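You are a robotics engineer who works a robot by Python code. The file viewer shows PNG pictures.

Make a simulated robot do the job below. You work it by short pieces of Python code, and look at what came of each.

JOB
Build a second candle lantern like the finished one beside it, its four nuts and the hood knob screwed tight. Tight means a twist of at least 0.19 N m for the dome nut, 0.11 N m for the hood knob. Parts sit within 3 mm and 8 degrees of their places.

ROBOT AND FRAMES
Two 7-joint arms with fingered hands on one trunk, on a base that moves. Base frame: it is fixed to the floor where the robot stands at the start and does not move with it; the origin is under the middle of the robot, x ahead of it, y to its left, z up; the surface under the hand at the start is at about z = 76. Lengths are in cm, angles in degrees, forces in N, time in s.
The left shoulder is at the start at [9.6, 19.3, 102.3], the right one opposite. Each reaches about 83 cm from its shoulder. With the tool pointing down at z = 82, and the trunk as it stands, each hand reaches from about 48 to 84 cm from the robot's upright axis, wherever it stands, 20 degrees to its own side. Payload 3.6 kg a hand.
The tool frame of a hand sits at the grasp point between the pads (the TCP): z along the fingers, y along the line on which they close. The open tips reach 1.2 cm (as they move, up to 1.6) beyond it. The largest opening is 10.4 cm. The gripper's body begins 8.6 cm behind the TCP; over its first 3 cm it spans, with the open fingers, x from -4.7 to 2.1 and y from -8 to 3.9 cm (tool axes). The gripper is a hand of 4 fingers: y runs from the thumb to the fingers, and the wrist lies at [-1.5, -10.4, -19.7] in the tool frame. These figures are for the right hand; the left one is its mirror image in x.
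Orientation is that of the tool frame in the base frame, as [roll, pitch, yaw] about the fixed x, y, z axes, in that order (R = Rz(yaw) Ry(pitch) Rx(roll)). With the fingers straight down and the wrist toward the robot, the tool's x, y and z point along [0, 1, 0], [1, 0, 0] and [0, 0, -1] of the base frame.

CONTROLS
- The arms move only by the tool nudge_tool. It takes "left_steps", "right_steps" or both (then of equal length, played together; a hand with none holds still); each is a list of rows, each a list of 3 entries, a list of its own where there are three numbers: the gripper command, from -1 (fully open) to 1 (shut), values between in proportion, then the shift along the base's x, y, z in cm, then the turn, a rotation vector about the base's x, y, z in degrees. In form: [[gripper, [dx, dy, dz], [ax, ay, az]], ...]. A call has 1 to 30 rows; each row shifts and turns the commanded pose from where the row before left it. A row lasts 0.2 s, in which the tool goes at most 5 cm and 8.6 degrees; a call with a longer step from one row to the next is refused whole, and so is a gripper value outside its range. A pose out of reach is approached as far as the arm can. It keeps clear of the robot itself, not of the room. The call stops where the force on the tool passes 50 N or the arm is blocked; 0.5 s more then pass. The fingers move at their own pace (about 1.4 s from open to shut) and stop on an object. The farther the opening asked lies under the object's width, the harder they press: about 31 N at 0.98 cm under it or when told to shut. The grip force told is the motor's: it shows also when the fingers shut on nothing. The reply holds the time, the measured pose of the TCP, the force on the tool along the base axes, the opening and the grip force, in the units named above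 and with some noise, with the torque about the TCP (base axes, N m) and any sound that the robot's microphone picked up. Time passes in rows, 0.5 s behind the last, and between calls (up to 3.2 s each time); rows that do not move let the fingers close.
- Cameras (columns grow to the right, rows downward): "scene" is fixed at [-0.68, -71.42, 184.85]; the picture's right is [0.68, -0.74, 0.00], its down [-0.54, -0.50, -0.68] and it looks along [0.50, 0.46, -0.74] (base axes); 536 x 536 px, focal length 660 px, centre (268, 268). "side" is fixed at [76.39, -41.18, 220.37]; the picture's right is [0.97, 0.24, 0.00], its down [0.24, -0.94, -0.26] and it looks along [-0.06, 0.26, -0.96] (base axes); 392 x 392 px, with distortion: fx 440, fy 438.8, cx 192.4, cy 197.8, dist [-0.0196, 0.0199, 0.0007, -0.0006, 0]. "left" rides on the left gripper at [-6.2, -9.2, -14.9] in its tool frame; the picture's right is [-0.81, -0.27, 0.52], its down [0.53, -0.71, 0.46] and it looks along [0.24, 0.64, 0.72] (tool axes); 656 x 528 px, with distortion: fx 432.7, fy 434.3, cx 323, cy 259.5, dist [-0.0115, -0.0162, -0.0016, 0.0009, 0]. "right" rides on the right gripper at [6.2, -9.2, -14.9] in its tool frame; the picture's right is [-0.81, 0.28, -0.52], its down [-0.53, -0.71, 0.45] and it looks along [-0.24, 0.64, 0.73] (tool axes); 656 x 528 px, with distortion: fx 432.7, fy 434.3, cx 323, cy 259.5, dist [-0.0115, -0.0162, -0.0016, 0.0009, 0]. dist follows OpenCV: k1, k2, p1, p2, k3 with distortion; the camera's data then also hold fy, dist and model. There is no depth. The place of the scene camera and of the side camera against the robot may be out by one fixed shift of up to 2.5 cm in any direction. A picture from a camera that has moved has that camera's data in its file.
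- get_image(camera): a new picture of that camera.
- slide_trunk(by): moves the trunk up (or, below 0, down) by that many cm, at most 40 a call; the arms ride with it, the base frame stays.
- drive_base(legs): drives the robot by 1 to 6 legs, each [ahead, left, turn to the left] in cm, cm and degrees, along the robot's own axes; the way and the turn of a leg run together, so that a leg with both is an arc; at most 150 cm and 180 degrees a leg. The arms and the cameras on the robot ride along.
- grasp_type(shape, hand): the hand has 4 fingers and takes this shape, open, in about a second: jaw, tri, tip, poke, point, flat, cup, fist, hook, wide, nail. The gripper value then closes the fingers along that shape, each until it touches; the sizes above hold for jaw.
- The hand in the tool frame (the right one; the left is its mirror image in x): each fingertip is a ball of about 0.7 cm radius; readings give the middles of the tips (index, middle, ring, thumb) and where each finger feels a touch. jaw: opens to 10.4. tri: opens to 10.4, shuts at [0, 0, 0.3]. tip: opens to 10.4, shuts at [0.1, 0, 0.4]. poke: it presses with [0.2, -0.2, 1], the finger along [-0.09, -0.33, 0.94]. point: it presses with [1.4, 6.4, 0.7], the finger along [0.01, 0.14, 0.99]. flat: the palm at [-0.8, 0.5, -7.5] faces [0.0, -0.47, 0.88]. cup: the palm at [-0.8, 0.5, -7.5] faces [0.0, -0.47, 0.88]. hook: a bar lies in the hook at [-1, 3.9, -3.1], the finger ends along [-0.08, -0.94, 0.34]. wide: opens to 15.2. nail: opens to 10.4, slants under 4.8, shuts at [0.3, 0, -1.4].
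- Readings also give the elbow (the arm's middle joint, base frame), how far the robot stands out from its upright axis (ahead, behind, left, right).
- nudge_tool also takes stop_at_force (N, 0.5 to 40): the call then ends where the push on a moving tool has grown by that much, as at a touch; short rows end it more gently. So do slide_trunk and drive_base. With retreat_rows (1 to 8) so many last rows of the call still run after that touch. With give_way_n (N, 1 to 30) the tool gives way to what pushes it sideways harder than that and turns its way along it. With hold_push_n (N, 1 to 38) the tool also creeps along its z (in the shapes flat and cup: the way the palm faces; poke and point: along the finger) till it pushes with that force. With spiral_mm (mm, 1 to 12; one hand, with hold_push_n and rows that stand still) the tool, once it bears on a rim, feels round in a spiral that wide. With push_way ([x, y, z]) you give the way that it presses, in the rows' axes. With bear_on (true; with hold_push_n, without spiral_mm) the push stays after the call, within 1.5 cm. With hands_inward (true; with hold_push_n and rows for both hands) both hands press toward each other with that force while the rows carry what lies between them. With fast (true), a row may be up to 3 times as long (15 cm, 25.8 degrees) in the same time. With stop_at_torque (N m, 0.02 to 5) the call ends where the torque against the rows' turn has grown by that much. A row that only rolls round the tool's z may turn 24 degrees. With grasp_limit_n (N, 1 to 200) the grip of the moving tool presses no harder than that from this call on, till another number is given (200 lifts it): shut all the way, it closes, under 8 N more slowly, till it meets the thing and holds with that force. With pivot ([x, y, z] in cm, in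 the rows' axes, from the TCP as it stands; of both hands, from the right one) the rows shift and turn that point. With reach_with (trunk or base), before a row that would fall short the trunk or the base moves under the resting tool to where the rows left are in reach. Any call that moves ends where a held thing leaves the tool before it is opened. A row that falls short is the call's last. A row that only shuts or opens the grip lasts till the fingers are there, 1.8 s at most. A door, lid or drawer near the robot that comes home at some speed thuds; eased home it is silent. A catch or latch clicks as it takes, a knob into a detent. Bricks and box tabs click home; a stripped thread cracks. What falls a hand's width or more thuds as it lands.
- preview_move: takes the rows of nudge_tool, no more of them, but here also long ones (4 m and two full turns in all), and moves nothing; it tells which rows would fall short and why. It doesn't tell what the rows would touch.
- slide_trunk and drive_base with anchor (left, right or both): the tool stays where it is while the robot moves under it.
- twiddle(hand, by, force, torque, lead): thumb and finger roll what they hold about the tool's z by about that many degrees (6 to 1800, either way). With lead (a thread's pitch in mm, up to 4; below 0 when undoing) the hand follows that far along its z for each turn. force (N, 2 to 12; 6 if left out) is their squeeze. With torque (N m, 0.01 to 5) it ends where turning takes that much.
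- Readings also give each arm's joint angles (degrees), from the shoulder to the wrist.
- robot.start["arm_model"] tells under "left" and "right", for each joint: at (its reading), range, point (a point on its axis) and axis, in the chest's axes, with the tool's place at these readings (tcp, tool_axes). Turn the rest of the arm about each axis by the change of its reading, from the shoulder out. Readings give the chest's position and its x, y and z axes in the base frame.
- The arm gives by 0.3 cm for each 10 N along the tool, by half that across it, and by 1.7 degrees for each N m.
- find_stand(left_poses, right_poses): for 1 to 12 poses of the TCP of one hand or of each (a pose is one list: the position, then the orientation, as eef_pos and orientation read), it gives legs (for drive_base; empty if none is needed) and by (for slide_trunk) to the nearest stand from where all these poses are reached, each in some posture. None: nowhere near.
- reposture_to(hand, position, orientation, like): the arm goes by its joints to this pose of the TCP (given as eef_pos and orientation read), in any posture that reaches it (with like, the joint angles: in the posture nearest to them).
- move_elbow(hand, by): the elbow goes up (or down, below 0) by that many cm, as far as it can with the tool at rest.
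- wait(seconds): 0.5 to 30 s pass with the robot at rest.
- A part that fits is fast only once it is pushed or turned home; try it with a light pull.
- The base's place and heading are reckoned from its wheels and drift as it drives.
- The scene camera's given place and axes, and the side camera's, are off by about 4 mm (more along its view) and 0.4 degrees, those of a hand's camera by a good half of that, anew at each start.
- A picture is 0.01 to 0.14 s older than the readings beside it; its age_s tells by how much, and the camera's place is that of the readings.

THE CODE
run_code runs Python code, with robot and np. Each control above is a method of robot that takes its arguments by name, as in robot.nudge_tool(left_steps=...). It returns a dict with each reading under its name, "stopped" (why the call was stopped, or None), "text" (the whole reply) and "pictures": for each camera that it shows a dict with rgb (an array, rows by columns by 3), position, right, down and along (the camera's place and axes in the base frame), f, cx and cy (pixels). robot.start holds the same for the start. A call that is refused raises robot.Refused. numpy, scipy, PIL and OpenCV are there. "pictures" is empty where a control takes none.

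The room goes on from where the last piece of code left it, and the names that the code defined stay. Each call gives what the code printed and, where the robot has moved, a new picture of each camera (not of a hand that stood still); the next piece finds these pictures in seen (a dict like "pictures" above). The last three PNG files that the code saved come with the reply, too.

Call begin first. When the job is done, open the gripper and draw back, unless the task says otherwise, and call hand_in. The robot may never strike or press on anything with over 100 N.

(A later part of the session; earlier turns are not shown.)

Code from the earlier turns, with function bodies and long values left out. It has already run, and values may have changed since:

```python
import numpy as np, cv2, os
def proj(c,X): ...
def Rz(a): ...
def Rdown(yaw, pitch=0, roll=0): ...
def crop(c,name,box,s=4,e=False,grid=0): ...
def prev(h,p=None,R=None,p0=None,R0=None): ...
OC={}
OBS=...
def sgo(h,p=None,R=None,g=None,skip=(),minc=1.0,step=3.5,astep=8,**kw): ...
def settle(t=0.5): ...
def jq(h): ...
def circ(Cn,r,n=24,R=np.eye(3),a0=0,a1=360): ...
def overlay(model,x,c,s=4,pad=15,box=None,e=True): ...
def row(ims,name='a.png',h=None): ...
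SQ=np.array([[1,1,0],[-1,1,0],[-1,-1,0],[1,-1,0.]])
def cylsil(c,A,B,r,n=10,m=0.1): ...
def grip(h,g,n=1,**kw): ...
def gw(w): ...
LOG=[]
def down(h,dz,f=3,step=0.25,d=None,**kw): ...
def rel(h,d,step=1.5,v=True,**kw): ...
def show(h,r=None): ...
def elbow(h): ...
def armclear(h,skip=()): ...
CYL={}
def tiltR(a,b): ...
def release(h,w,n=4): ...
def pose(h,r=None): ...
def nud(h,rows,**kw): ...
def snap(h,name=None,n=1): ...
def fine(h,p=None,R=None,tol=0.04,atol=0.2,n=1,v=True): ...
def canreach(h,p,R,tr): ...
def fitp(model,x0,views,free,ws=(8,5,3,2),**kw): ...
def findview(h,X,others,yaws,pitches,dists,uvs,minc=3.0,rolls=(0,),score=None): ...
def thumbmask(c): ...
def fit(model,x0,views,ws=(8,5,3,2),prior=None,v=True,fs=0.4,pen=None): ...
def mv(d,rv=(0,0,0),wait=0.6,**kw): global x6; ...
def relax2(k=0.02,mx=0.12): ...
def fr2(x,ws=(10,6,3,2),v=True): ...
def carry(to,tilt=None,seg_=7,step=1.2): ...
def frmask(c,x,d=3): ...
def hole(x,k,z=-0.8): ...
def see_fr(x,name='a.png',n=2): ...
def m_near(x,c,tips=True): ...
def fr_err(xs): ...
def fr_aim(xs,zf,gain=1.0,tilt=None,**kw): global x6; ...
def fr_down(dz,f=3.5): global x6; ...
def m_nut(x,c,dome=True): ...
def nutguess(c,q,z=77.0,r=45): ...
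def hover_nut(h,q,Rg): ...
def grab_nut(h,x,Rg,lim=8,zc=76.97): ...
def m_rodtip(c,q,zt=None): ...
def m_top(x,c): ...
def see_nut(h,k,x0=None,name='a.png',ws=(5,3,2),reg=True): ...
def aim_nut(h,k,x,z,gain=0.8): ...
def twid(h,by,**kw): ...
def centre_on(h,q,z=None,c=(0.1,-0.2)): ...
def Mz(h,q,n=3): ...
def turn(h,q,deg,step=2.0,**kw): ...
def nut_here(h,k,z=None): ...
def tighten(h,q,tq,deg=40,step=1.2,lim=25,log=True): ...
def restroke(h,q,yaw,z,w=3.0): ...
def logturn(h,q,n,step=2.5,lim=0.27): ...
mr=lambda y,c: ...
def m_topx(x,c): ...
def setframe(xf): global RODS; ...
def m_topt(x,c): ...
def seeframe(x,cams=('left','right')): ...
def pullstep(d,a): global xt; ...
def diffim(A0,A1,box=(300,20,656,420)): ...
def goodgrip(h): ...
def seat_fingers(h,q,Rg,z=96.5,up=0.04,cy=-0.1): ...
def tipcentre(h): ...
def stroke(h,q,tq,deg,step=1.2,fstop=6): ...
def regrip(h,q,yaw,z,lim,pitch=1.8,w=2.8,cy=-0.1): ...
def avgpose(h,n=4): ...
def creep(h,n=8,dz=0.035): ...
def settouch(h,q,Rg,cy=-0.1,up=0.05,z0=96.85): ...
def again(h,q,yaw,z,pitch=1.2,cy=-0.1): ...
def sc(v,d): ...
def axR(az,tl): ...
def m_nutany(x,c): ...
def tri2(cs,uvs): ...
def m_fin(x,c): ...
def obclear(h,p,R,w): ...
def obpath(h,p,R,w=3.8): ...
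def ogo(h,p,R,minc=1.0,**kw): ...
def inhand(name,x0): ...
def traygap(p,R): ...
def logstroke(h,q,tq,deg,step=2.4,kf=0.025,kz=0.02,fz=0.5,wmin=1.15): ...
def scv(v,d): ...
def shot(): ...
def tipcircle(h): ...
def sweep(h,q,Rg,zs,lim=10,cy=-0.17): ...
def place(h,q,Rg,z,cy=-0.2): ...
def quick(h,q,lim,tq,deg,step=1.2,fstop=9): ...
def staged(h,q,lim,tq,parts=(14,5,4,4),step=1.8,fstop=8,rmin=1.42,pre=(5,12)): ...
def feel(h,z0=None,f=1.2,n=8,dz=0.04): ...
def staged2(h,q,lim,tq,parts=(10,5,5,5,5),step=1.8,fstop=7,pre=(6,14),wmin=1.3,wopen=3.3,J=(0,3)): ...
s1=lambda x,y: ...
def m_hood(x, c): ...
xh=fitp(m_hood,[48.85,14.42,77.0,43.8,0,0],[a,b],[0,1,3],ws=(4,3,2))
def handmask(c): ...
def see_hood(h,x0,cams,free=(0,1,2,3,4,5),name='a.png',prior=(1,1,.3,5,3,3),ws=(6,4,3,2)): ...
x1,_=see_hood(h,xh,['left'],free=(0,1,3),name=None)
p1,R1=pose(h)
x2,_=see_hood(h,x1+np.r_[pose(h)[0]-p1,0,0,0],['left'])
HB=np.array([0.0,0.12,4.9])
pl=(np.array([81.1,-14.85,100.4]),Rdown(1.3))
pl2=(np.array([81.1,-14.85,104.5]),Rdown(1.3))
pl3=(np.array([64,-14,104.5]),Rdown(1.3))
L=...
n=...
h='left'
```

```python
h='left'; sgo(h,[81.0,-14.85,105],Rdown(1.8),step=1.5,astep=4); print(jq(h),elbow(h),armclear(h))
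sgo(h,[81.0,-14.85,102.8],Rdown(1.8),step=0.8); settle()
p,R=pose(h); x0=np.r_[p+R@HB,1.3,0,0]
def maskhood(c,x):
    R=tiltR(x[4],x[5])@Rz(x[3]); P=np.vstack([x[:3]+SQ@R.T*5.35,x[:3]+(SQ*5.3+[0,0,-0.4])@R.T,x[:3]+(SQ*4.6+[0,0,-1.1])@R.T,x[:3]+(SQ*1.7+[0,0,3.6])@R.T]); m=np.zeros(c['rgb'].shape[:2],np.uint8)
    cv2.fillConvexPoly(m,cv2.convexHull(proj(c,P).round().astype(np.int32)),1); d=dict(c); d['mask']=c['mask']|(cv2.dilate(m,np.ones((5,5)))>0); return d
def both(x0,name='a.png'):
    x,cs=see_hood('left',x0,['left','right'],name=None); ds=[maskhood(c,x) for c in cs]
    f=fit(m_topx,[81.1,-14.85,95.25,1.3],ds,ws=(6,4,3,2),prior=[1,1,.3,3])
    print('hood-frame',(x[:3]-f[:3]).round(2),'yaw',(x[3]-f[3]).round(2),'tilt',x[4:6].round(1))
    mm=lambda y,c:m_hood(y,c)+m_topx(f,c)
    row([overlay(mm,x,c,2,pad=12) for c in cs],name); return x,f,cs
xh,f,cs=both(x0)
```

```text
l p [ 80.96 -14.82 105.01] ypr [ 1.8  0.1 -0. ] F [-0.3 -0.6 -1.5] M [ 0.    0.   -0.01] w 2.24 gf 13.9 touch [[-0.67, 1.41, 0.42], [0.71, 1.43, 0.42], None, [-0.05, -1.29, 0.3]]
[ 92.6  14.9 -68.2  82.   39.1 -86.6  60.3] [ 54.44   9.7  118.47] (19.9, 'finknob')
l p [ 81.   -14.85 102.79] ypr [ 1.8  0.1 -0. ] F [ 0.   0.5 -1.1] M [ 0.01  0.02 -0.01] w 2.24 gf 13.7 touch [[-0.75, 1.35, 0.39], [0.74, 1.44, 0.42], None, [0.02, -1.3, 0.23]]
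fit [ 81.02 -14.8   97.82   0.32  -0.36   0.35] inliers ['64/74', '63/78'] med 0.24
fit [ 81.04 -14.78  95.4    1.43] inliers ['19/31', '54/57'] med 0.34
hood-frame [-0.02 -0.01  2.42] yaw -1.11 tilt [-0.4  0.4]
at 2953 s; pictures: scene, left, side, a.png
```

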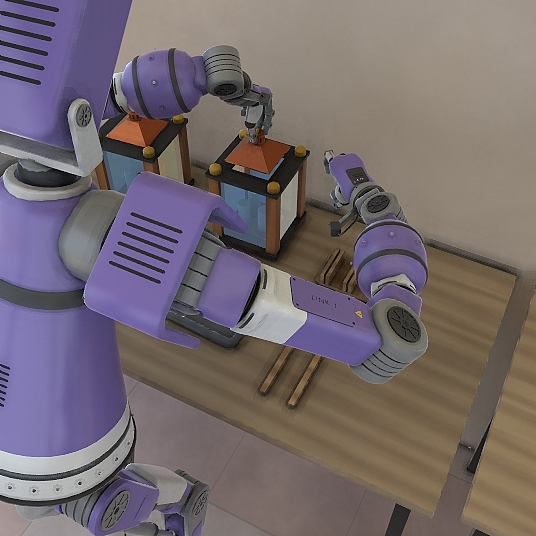

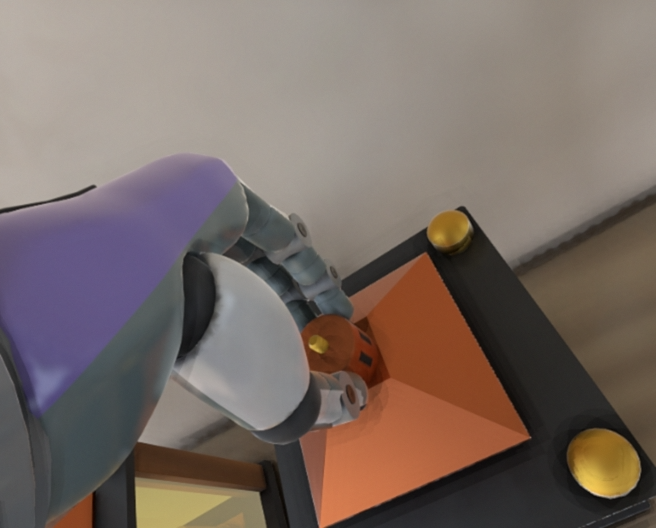

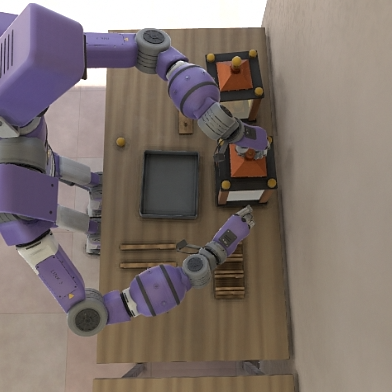

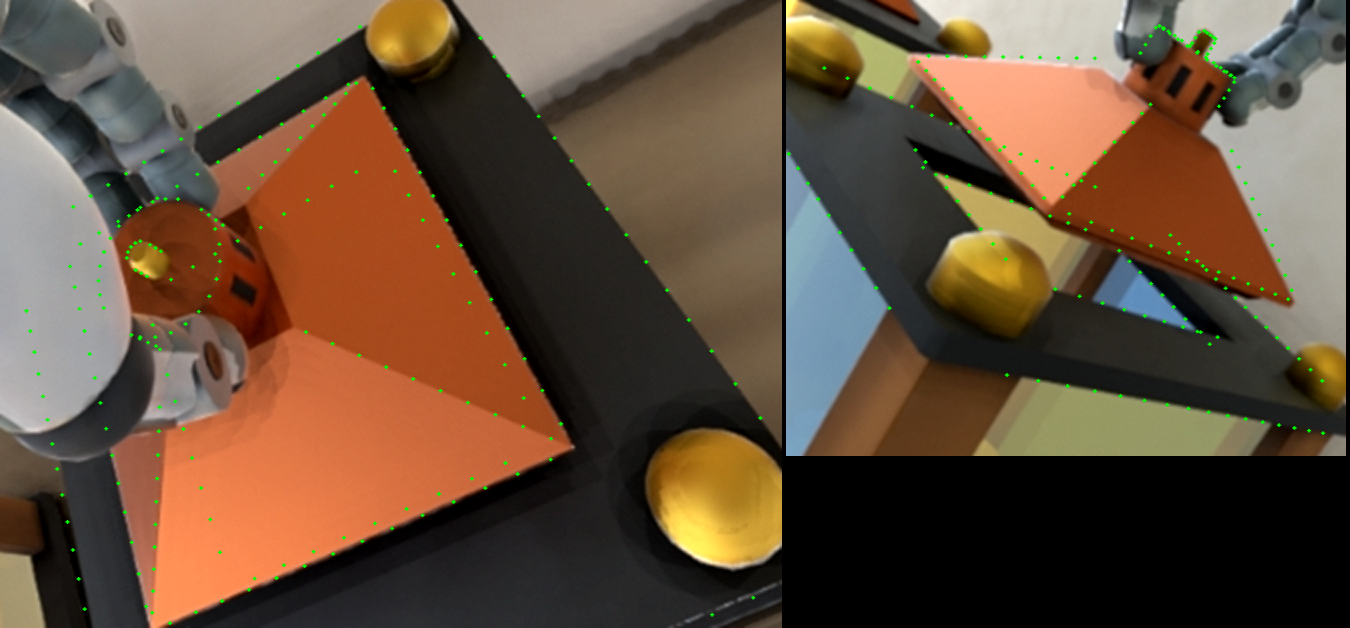

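```python
p,R=pose(h); fine(h,p+[0.02,0.01,-0.8],Rz(1.0)@R)
down(h,2.0,f=3,step=0.12); settle(); show(h)
p,R=pose(h); xh,f,cs=both(np.r_[p+R@HB,1.3,0,0])
```

```text
l p [ 81.   -14.83 101.99] ypr [ 2.9  0.1 -0. ] F [-0.5 -0.1 -1.3] M [ 0.01 -0.    0.  ] w 2.3 gf 14.0 touch [[-0.56, 1.36, 0.45], [0.62, 1.5, 0.44], None, [0.08, -1.28, 0.31]]
   >> stopped in row 14 (left hand): the force on the tool changed by as much as was asked; 
l p [ 80.87 -14.75 100.79] ypr [ 3.   0.3 -0.1] F [ 0.   0.1 -0.1] M [ 0.   -0.03  0.02] w 2.2 gf 14.2 touch [[-0.72, 1.3, 0.3], [0.47, 1.61, 0.92], None, [-0.16, -1.25, 0.34]]
l p [ 80.87 -14.75 100.79] ypr [ 3.   0.3 -0.1] F [-0.4 -0.3  0.4] M [ 0.03 -0.09  0.03] w 2.2 gf 14.0 touch [[-0.67, 1.29, 0.31], [0.53, 1.58, 0.85], None, [-0.03, -1.29, 0.38]]
fit [ 80.98 -14.73  95.72   1.27  -0.45  -0.47] inliers ['68/78', '45/70'] med 0.37
fit [ 81.07 -14.71  95.38   1.5 ] inliers ['19/31', '31/34'] med 0.17
hood-frame [-0.09 -0.02  0.34] yaw -0.23 tilt [-0.4 -0.5]
at 2957 s; pictures: scene, left, side, a.png
```

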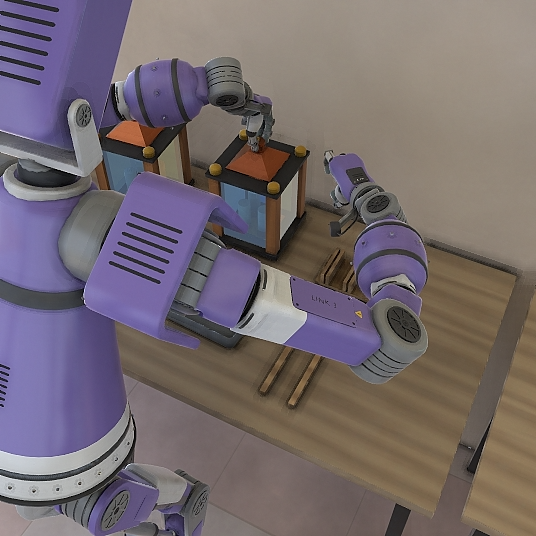

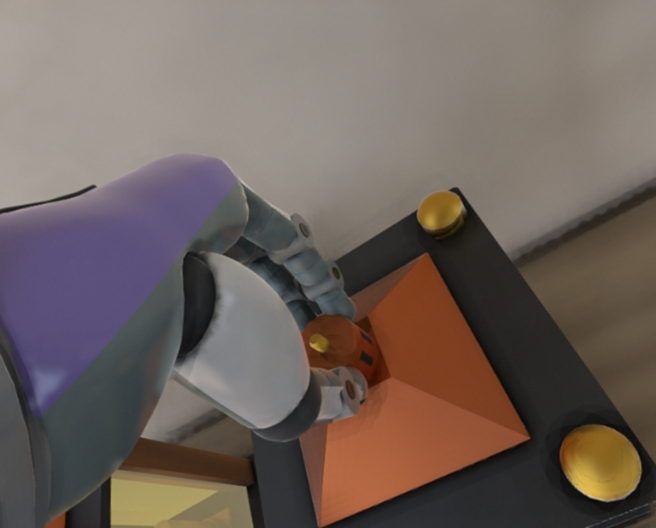

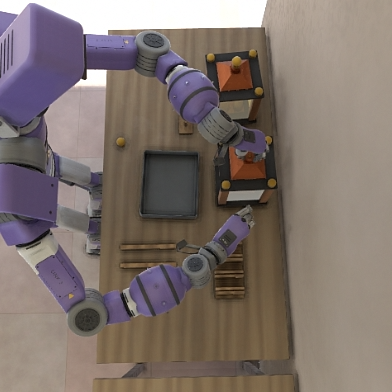

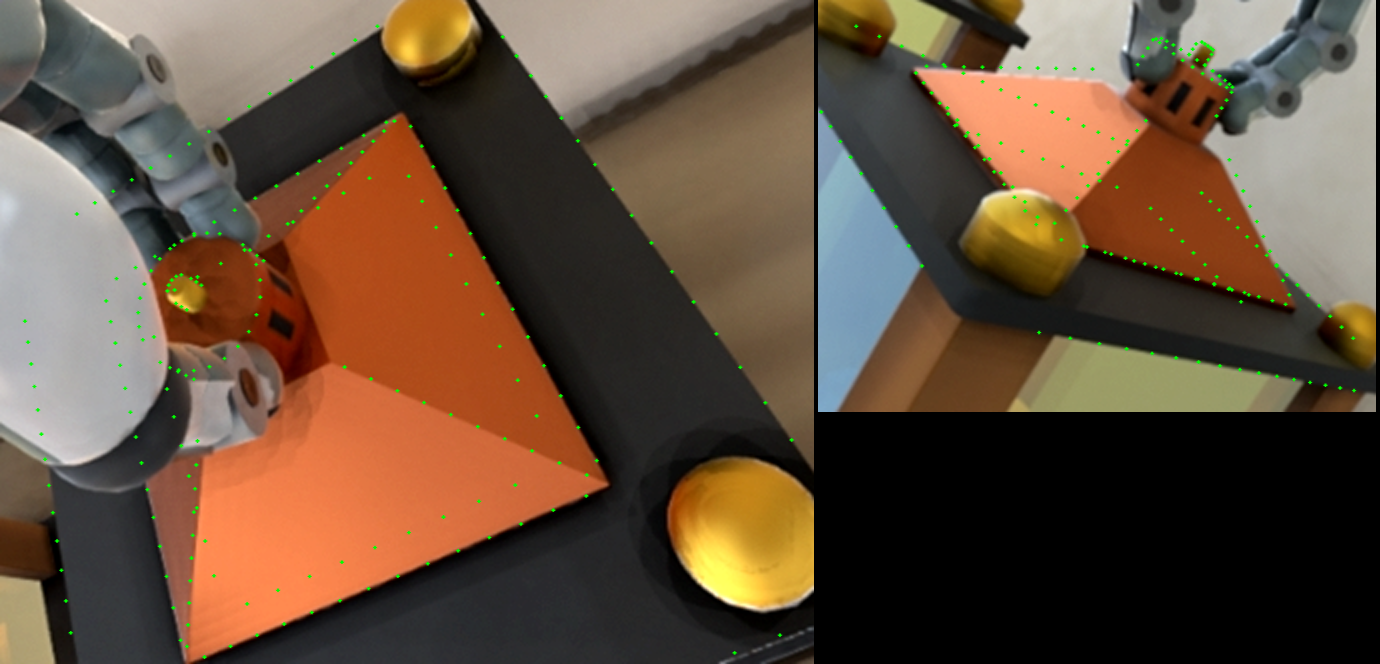

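```python
release(h,4.4,4); rel(h,[0,0,4],v=False); 
sgo(h,[79,-9,106.5],Rdown(-10),step=1.5); print(armclear(h),jq(h)); settle()
cs=[thumbmask(snap('left','J2',2)),thumbmask(snap('right','J3',2))]
xh=fitp(m_hood,xh,cs,[0,1,2,3,4,5],ws=(6,4,3,2)); ds=[maskhood(c,xh) for c in cs]; f=fit(m_topx,[81.1,-14.8,95.3,1.3],ds,ws=(6,4,3,2),prior=[1,1,.3,3])
print('hood-frame',(xh[:3]-f[:3]).round(2),'yaw',(xh[3]-f[3]).round(2))
c=cs[1]; row([crop(c,None,[0,0,300,300],4,False)],'a.png')
```

```text
l p [ 80.87 -14.75 100.79] ypr [ 3.   0.3 -0.1] F [0.4 0.1 0.3] M [ 0.    0.01 -0.03] w 4.37 gf 0.0 
l p [ 78.99  -8.98 106.49] ypr [-10.   0.  -0.] F [ 0.4 -0.2  0.6] M [ 0.02 -0.01 -0.01] w 4.37 gf 0.0 
(18.2, 'finknob') [ 89.9  27.3 -63.   93.2  46.4 -83.   46.1]
fit [ 81.06 -14.72  95.65   1.4   -0.07  -0.06] inliers ['103/122', '55/83'] med 0.48
fit [ 81.06 -14.75  95.38   1.49] inliers ['37/49', '31/34'] med 0.34
hood-frame [-0.    0.03  0.27] yaw -0.09
at 2963 s; pictures: scene, left, side, a.png
```

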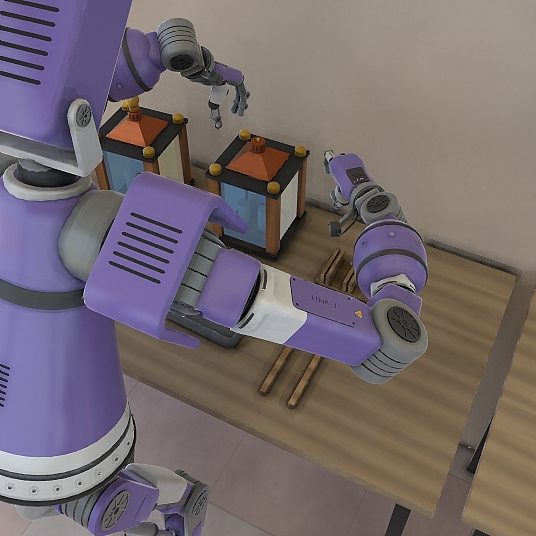

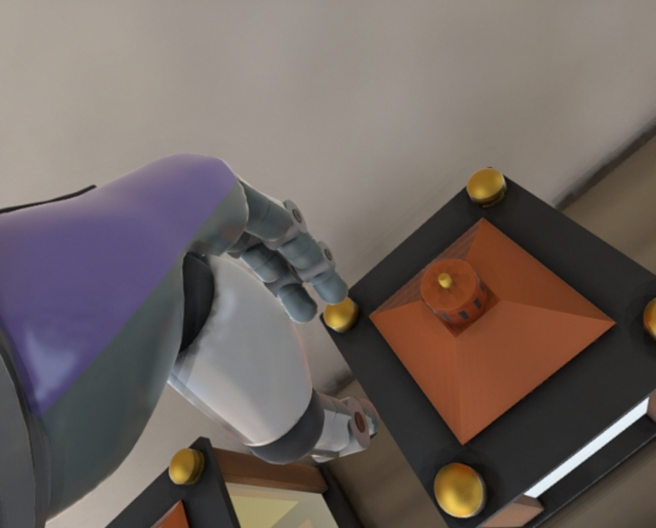

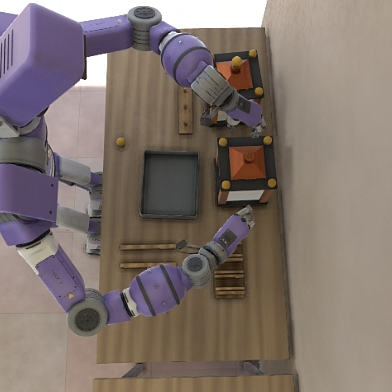

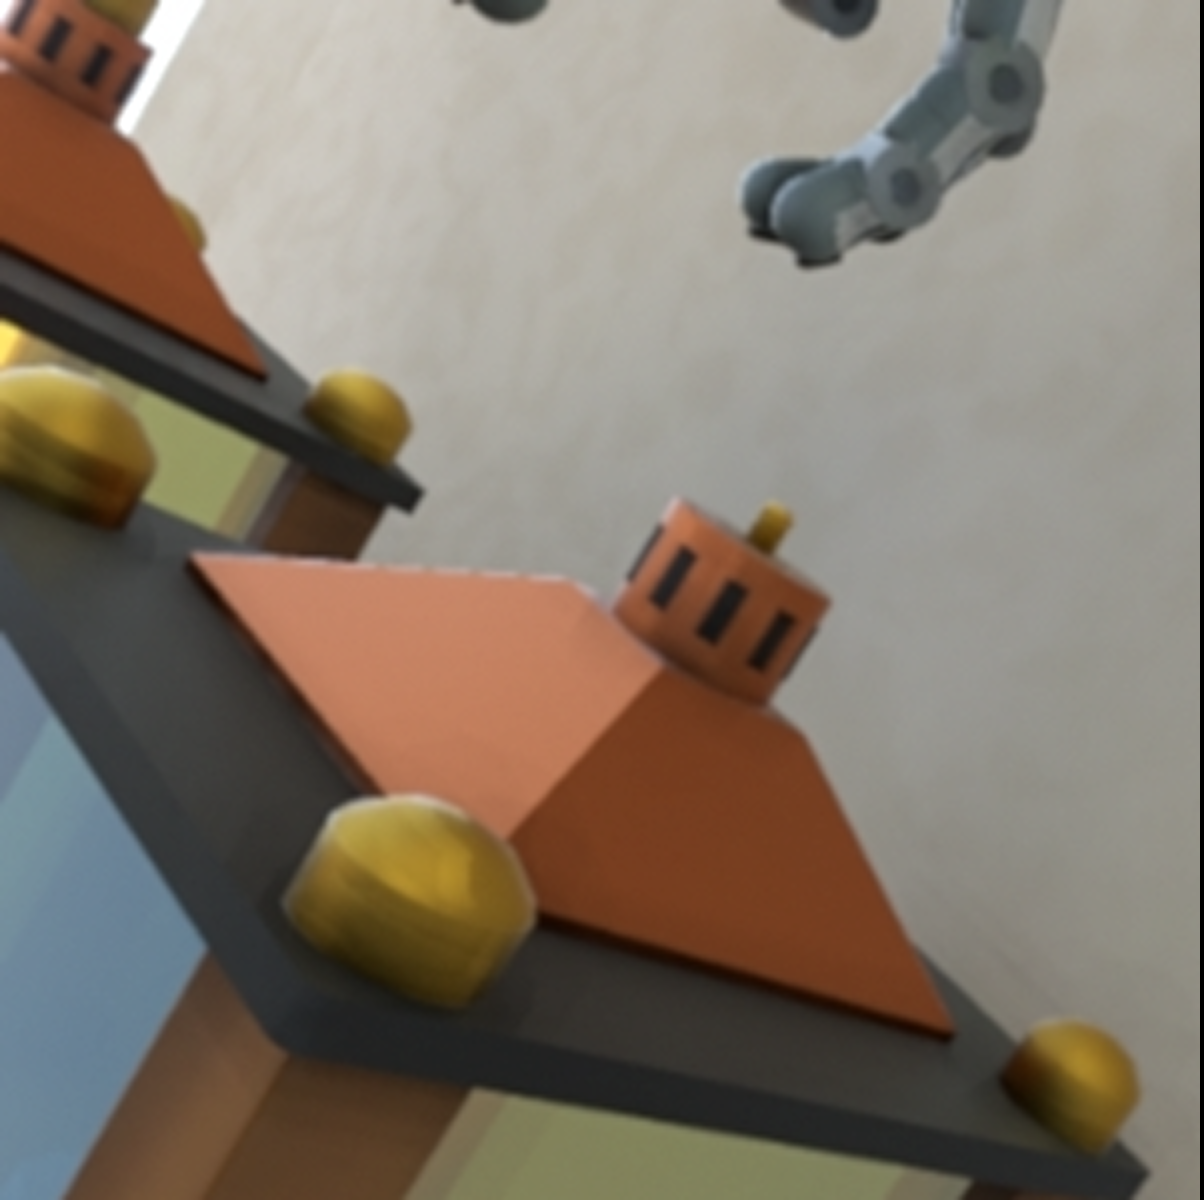

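```python
XHOOD=xh.copy(); XFR=f.copy()
OBS['lan']=(72.4,89.8,-23.5,-6.0,76,95.4); CYL['hood0']=(81.06,-14.73,7.3,96.2); CYL['hood1']=(81.06,-14.73,5.0,98); CYL['hood2']=(81.06,-14.73,3.0,99.3); CYL['hood3']=(81.06,-14.73,1.5,101.7)
print([l for t in LOG for l in t.split('\n') if 'roll' in l][-14:])
XK=np.array([40.1,0.3,78])
L=findview('left',XK,[pose('right')],[-120,-90,-60,-30,0,30],[0,20,40,55],[20,23],[(490,300),(490,200)],minc=2.5,score=lambda v,d:0.5*d+30*abs(abs(v[2])-0.35))
n=0
for l in L:
    if canreach('left',l[1],l[2],23.6):
        print(round(l[0],1),l[1].round(1),l[3],(l[1]+l[2]@OC['left']).round(1)); n+=1
        if n>14: break
```

```text
['fingers rolled: 179.0', 'fingers rolled: 358.0', 'fingers rolled: 359.0', 'fingers rolled: 38.0', 'fingers rolled: 192.0', 'fingers rolled: 35.0', 'fingers rolled: 179.0', 'fingers rolled: 360.0', 'fingers rolled: 358.0', 'fingers rolled: 298.0', 'fingers rolled: 178.0', 'fingers rolled: 358.0', 'fingers rolled: 358.0', 'fingers rolled: 313.0']
13.2 [35.7  6.9 82. ] (0, 40, 0, 23, (490, 300), 3.2, 52.1) [19.1  0.7 87.3]
13.2 [48.   0.8 82. ] (-120, 40, 0, 23, (490, 300), 3.1, 41.4) [50.9 18.3 87.3]
13.2 [43.6  7.4 82. ] (-60, 40, 0, 23, (490, 300), 3.2, 49.0) [29.9 18.7 87.3]
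13.2 [39.6  8.2 82. ] (-30, 40, 0, 23, (490, 300), 3.2, 51.2) [22.1 11.1 87.3]
13.2 [33.   3.8 82. ] (30, 40, 0, 23, (490, 300), 3.6, 49.6) [21.7 -9.9 87.3]
13.2 [46.7  4.7 82. ] (-90, 40, 0, 23, (490, 300), 3.2, 45.4) [40.5 21.3 87.3]
15.0 [30.7  5.5 78. ] (30, 40, 0, 23, (490, 200), 2.8, 53.6) [19.4 -8.2 83.3]
17.4 [30.9  5.6 79.9] (30, 20, 0, 23, (490, 200), 3.8, 50.1) [22.1 -6.6 90.6]
20.3 [42.8  6.3 81.2] (-30, 20, 0, 20, (490, 300), 3.2, 47.5) [27.8  7.8 91.9]
20.3 [45.4  4.1 81.2] (-60, 20, 0, 20, (490, 300), 3.2, 44.5) [33.2 12.9 91.9]
20.3 [39.4  6.8 81.2] (0, 20, 0, 20, (490, 300), 3.2, 50.1) [25.7  0.6 91.9]
20.3 [36.3  5.6 81.2] (30, 20, 0, 20, (490, 300), 3.2, 46.0) [27.5 -6.6 91.9]
21.8 [47.2 -0.6 83.2] (-120, 20, 0, 23, (490, 300), 3.3, 38.2) [48.7 14.4 94. ]
21.8 [46.7  3.1 83.2] (-90, 20, 0, 23, (490, 300), 4.5, 42.2) [40.5 16.9 94. ]
21.8 [44.4  6.  83.2] (-60, 20, 0, 23, (490, 300), 4.3, 45.8) [32.2 14.8 94. ]
at 2963 s; pictures: none, as the robot has not moved
```

```python
h='left'
sgo(h,[64,-2,106],Rdown(-25)); print(jq(h),elbow(h),armclear(h))
sgo(h,[54,7,92],Rdown(-55,8)); print(jq(h),elbow(h),armclear(h))
sgo(h,[45.5,6.5,84],Rdown(-70,30),step=2.5); print(jq(h),elbow(h),armclear(h)); settle()
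a=snap(h,'K1',3); uv=proj(a,XK)[0]; print(uv,a['position'])
row([crop(a,None,[int(uv[0]-70),int(uv[1]-70),int(uv[0]+70),int(uv[1]+70)],6,True)],'a.png')
```

```text
l p [ 63.96  -2.01 105.98] ypr [-25.   -0.    0.1] F [ 0.5 -0.2 -0.3] M [-0.02 -0.03  0.  ] w 4.4 gf 0.1 
[ 80.1  54.6 -57.3 130.3  57.8 -80.2  43.2] [ 42.75  28.25 117.88] (25.1, 'finknob')
l p [54.01  6.96 91.98] ypr [-55.   8.   0.] F [ 0.6  0.7 -0.2] M [-0.04 -0.01 -0.02] w 4.4 gf 0.0 
[ 54.3  86.3 -69.2 128.7  80.9 -23.  -20.4] [ 28.07  35.3  122.5 ] (24.2, 'fin')
l p [45.54  6.47 83.98] ypr [-70.   30.    0.1] F [ 0.  -0.7  0. ] M [-0.01 -0.02 -0.01] w 4.4 gf 0.0 
[  -9.8   74.9  -24.5  109.4  161.   -35.2 -130.7] [ 22.38  34.21 116.24] (18.4, 'table')
[513.67 315.4 ] [34.45 18.62 92.37]
at 2968 s; pictures: scene, left, side, a.png
```

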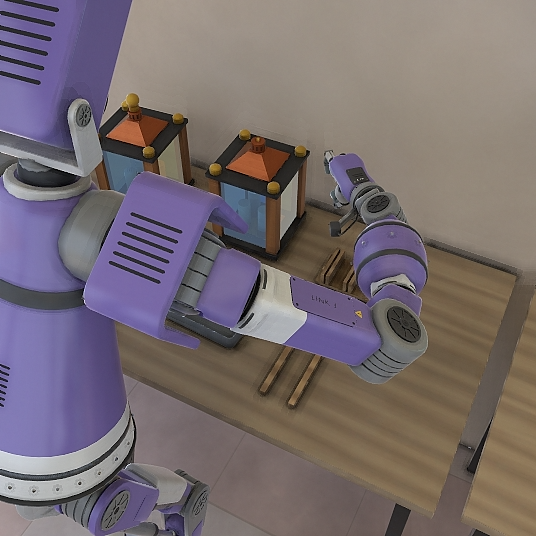

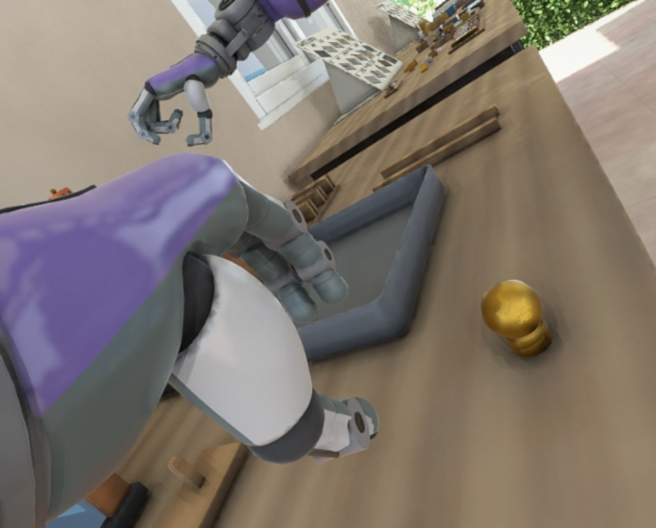

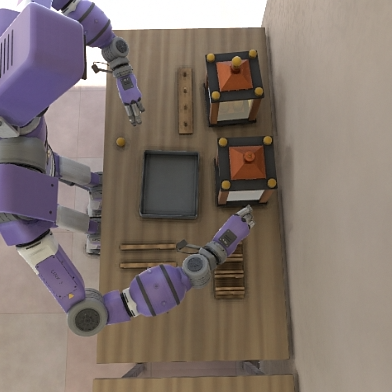

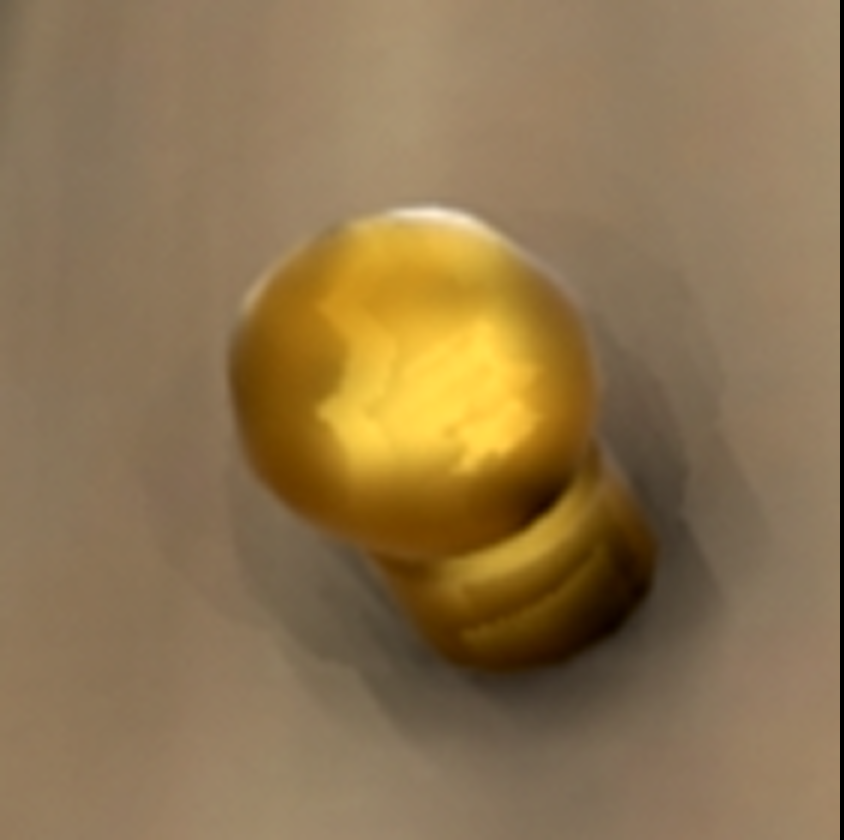

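```python
def m_knob(x,c):
    # u,v,z(bottom),ta,tb, rb,zb,rc,hc
    xr=c.get('xref',x); rb,zb,rc,hc=x[5:9] if len(x)>5 else KG; R=tiltR(x[3],x[4]); B=np.array(x[:3]); C=B+R[:,2]*zb
    Rr=tiltR(xr[3],xr[4]); cam=np.array(c['position']); cl=Rr.T@(cam-np.array(xr[:3])); az=np.degrees(np.arctan2(cl[1],cl[0])); out=[]
    d=cam-C; L=np.linalg.norm(d); d/=L; e2=R[:,2]-d*(d@R[:,2]); e2/=np.linalg.norm(e2); e1=np.cross(e2,d)
    out.append((circ(C+d*rb*rb/L,rb*np.sqrt(1-(rb/L)**2),28,np.c_[e1,e2,d],-50,240),'edge','rgb'))
    el=np.degrees(np.arctan2(cl[2],np.linalg.norm(cl[:2])))
    if el<58:
        if el<45:
            for s_ in cylsil(c,B,B+R[:,2]*hc*(1 if el<30 else 0.7),rc,4,0.15): out.append((s_,'edge','sat'))
        out.append((circ(B,rc,10,R,az-65,az+78),'edge','sat'))
    return out
sgo(h,[50,7,88],Rdown(-58,10),step=2); print(jq(h)); sgo(h,[44,4,85],Rdown(-45,0),step=2); print(jq(h),elbow(h)); settle(); b=snap(h,'K2',3)
x0=np.array([40.1,0.3,76.05,0,0,1.45,2.8,1.1,1.2])
print(tri2([a,b],[proj(a,XK)[0]+[(415-420)/6,(382-420)/6],proj(b,XK+[0,0,0.8])[0]]))
row([overlay(m_knob,x0,c,6,pad=15) for c in (a,b)],'a.png')
```

```text
l p [50.    6.98 88.05] ypr [-58.1  10.   -0.1] F [-0.4  0.5  0.8] M [-0.    0.03  0.02] w 4.4 gf 0.1 
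[ 18.4  86.8 -44.8 127.3  89.4 -13.8 -39. ]
l p [43.96  4.02 85.02] ypr [-44.9  -0.1   0.1] F [-0.5 -0.3 -1.4] M [-0.02 -0.    0.01] w 4.4 gf 0.1 
[ -1.6  78.4 -34.8 140.2  17.9 -34.3  30.3] [ 24.02  34.69 117.55]
[40.12  0.18 78.32]
at 2972 s; pictures: scene, left, side, a.png
```

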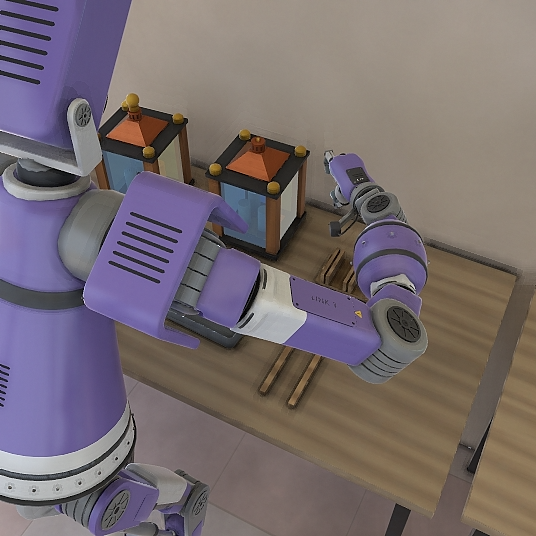

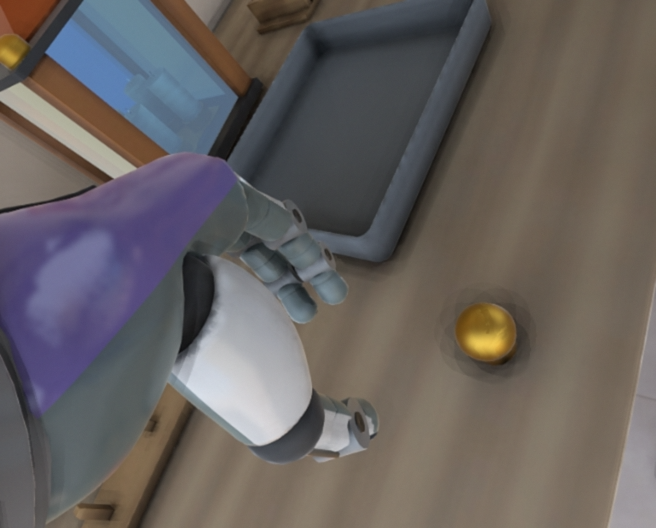

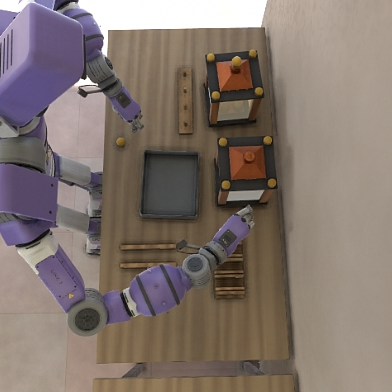

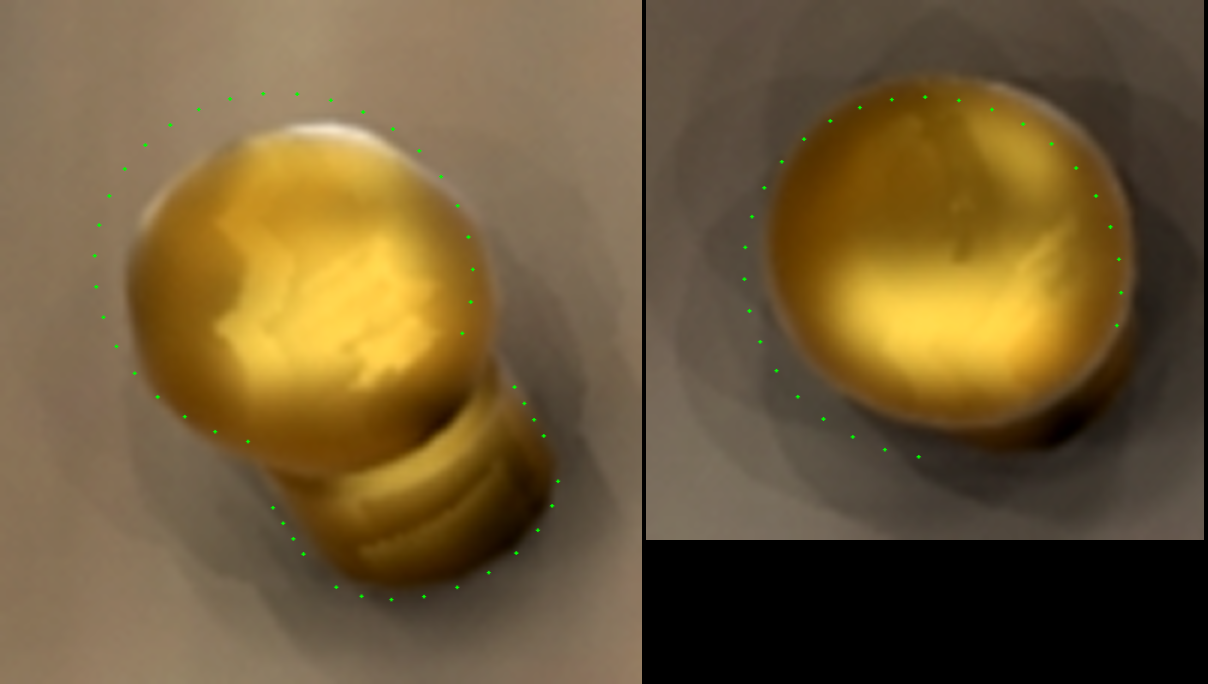

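```python
x0=np.array([40.08,0.15,76.15,0,0,1.38,2.3,1.02,1.2])
xk=fitp(m_knob,x0,[a,b],[0,1,2,5,6,7],ws=(5,3,2))
row([overlay(m_knob,xk,c,6,pad=15) for c in (a,b)],'a.png')
print(robot.start['arm_model']['left']['joints'][3] if 'joints' in robot.start['arm_model']['left'] else robot.start['arm_model']['left'])
for y in (-45,-30,-15,0):
    print(y,prev(h,[40.1,0.2,82],Rdown(y))[:150].replace('\n',' '))
```

```text
fit [40.18 -0.12 75.73  1.46  2.48  1.03] inliers ['38/42', '28/28'] med 0.29
{'at': [109.46, 46.15, -27.97, 110.79, 60.9, -115.17, 38.23], 'range': [[-66.0, 170.0], [-23.0, 147.0], [-147.0, 147.0], [2.0, 144.0], [-164.0, 164.0], [-115.0, 115.0], [-172.0, 172.0]], 'point': [[2.0, 12.46, 0.0], [2.0, 19.26, 0.0], [8.11, 26.01, 2.16], [22.45, 40.81, 9.96], [22.33, 37.28, 18.96], [18.24, 26.32, 34.66], [23.52, 26.32, 33.12]], 'axis': [[0.0, -1.0, 0.0], [-0.3332, 0.0, 0.9429], [-0.6532, -0.7211, -0.2308], [0.7568, -0.6119, -0.23], [0.2088, 0.5597, -0.802], [-0.1732, -0.7859, -0.5936], [-0.9599, -0.0001, 0.2802]], 'slides': [False, False, False, False, False, False, False], 'tcp': [38.41, 24.82, 25.1], 'tool_axes': [[-0.0003, 1.0, -0.0005], [0.8015, 0.0005, 0.598], [0.598, -0.0002, -0.8015]]}
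-45 every row is in reach left fingertips at the last pose, as now bent (base frame): [[40.7, 8.7, 81.6], [41.5, 10.2, 81.7], [39.2, 13.5, 87.6], [36.0, 1
-30 every row is in reach left fingertips at the last pose, as now bent (base frame): [[41.2, 9.3, 81.6], [41.6, 11.0, 81.7], [38.6, 13.5, 87.6], [35.7, 1
-15 every row is in reach left fingertips at the last pose, as now bent (base frame): [[41.5, 10.1, 81.6], [41.5, 11.8, 81.7], [37.9, 13.4, 87.6], [35.6, 
0 every row is in reach left fingertips at the last pose, as now bent (base frame): [[41.6, 10.8, 81.5], [41.2, 12.5, 81.6], [37.3, 13.2, 87.6], [35.7,
at 2972 s; pictures: scene, side, a.png
```

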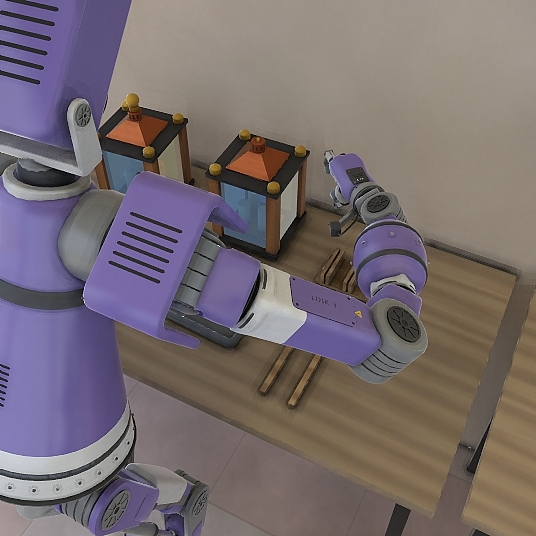

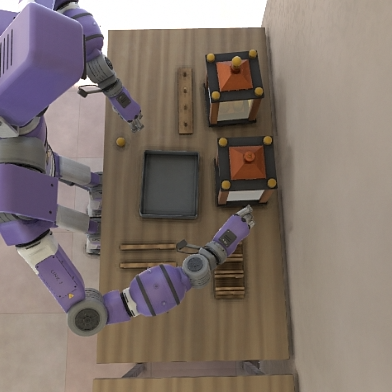

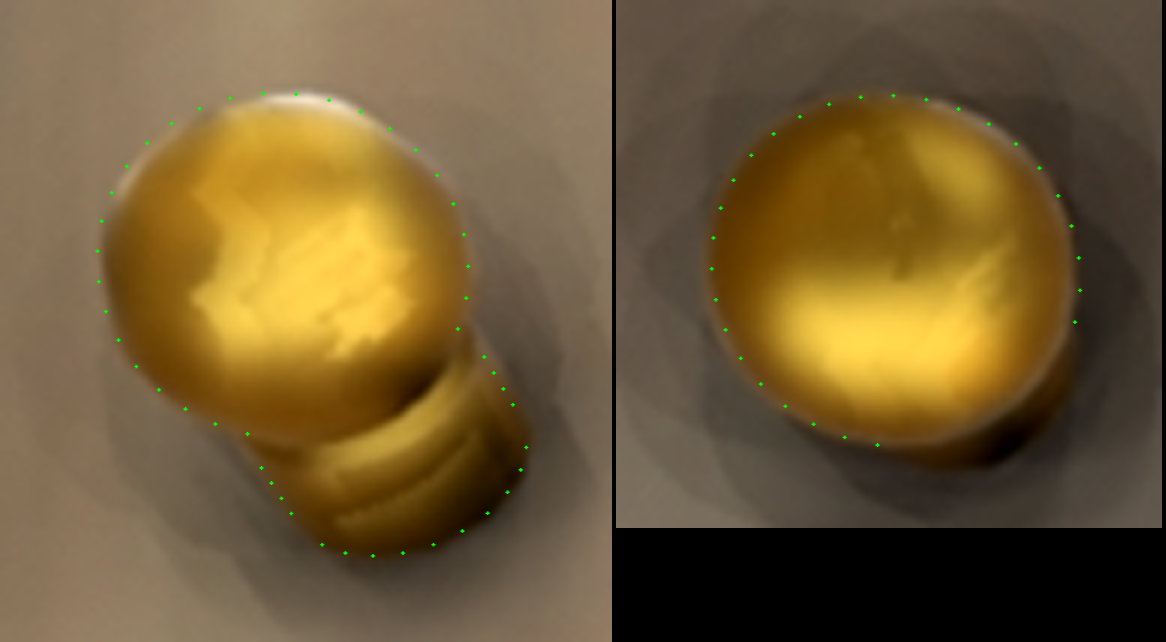

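```python
x0=xk.copy(); x0[2]=76.0
xk=fitp(m_knob,x0,[a,b],[0,1,5,6,7],ws=(5,3,2)); KG=xk[5:9].copy()
OBS.pop('knob',None)
Rg=Rdown(-45); t=np.r_[xk[:2],78.7]-np.r_[(Rg@np.array([0,-0.05,0]))[:2],0]
sgo(h,t+[0,0,3.8],Rg,step=1.5); print(jq(h)); settle(); c=handmask(snap(h,'K3',3))
x2=fitp(m_knob,xk[:5],[c],[0,1],ws=(5,3,2)); row([overlay(m_knob,x2,c,6,pad=25)],'a.png')
```

```text
fit [40.18 -0.12  1.46  2.21  1.04] inliers ['28/35', '28/28'] med 0.33
l p [40.24 -0.16 82.48] ypr [-45.   -0.    0.1] F [ 0.1  0.6 -0.2] M [-0.01  0.    0.  ] w 4.4 gf 0.1 
[ -5.4  65.9 -39.5 140.8   6.7 -42.   27.8]
fit [40.13  0.01] inliers ['16/17'] med 0.51
at 2973 s; pictures: scene, left, side, a.png
```

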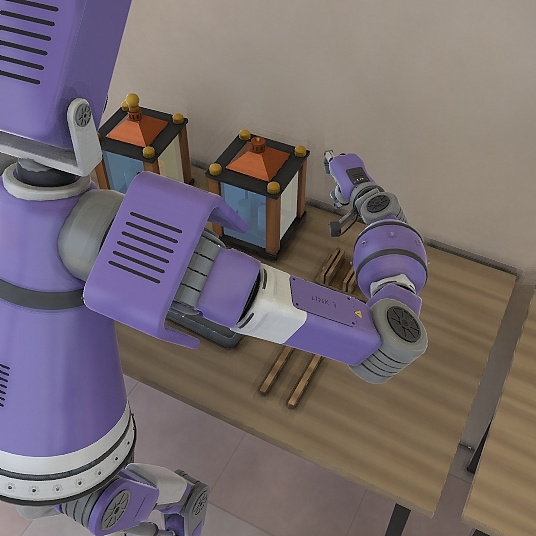

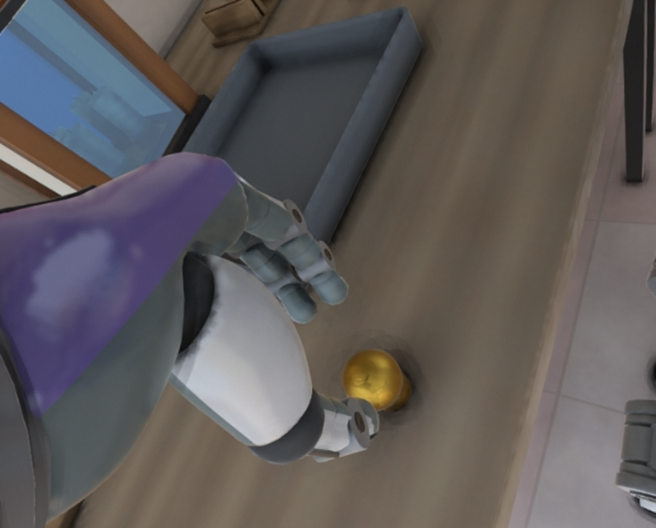

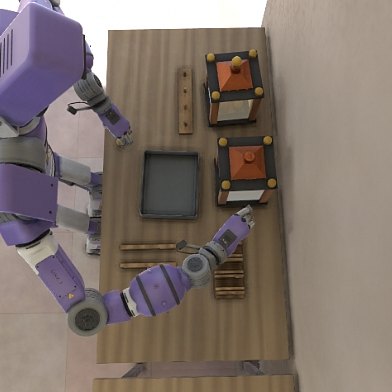

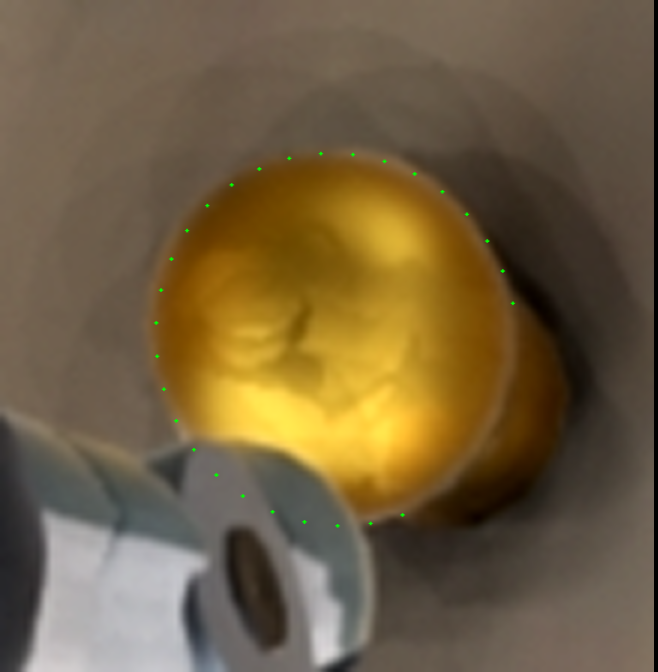

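```python
x3=fitp(m_knob,np.r_[xk[:5],1.44,2.4,1.03,1.2],[a,b,c],[0,1,2,5,6,7],ws=(4,3,2))
q=np.array([40.13,0.0]); t=np.r_[q,80.5]-np.r_[(Rg@np.array([0,-0.0,0]))[:2],0]
fine(h,t+[0,0,1],Rg,v=False); down(h,3.6,f=2,step=0.3); feel(h,None,n=12,dz=0.07)
```

```text
fit [40.17 -0.08 75.77  1.43  2.43  1.03] inliers ['40/46', '16/28', '11/14'] med 0.37
l p [40.1   0.01 77.89] ypr [-45.   -0.1  -0.1] F [-0.3 -0.4 -0.5] M [ 0.01 -0.   -0.01] w 4.4 gf 0.0 
   z 77.85 77.94 Fz 0.0 None
   z 77.77 77.76 Fz 0.1 None
   z 77.7 77.76 Fz -0.3 None
   z 77.66 77.73 Fz 0.0 None
   z 77.58 77.55 Fz -0.4 None
   z 77.51 77.55 Fz -0.1 None
   z 77.45 77.48 Fz -0.0 None
   z 77.36 77.31 Fz -0.3 None
   z 77.28 77.25 Fz 0.3 None
   z 77.21 77.25 Fz 0.1 None
   z 77.15 77.18 Fz 0.6 [[-1.27, 3.02, 1.22], [1.41, 2.73, 1.16], None, None]
at 2987 s; pictures: scene, left, side
```

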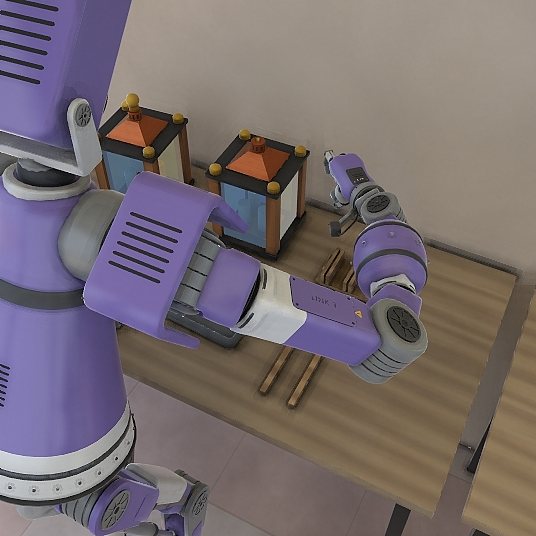

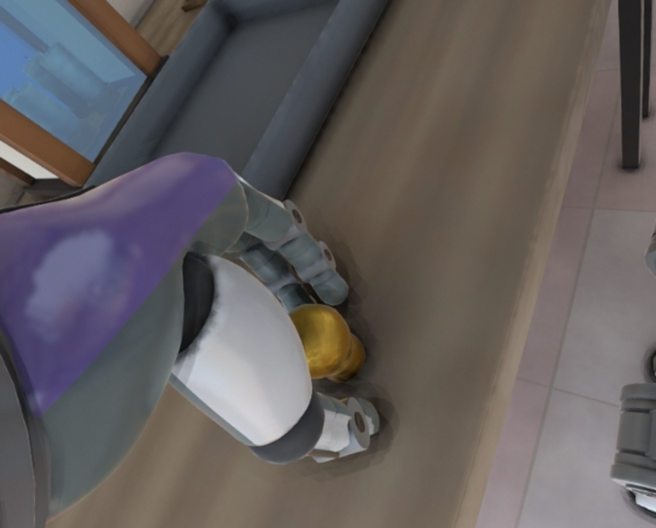

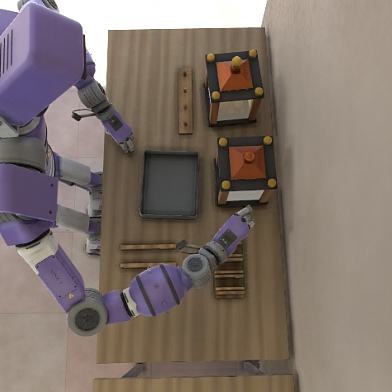

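```python
t=np.r_[q,78.66]-np.r_[(Rg@np.array([0,0.05,0]))[:2],0]; fine(h,t+[0,0,0.3],Rg,v=False); fine(h,t,Rg)
nud(h,[[gw(3.7),[0,0,0],[0,0,0]]]*4); settle(); c=handmask(snap(h,'K4',3)); c['mask'][:]=False; m=np.zeros(c['mask'].shape,np.uint8); cv2.fillPoly(m,[np.array([(0,140),(300,200),(306,330),(316,385),(380,385),(380,528),(0,528)])],1); c['mask']=m>0
x2=fitp(m_knob,np.r_[q,75.95,0,0,1.44,2.42,1.03,1.2],[c],[0,1],ws=(5,3,2)); p,R=pose(h); print(R.T@(x2[:3]+[0,0,2.42]-p)); row([overlay(m_knob,x2,c,6,pad=25)],'a.png'); show(h)
```

```text
l p [40.06  0.04 78.64] ypr [-45.    0.1   0. ] F [ 0.6  0.2 -0.4] M [-0.03  0.01 -0.01] w 4.33 gf 0.0 
fit [40.07  0.  ] inliers ['18/21'] med 0.33
[-0.02  0.03  0.27]
l p [40.06  0.04 78.64] ypr [-45.    0.1   0. ] F [ 0.1 -0.2  0.2] M [-0.01 -0.02 -0.04] w 3.75 gf 0.1
at 2990 s; pictures: scene, left, side, a.png
```

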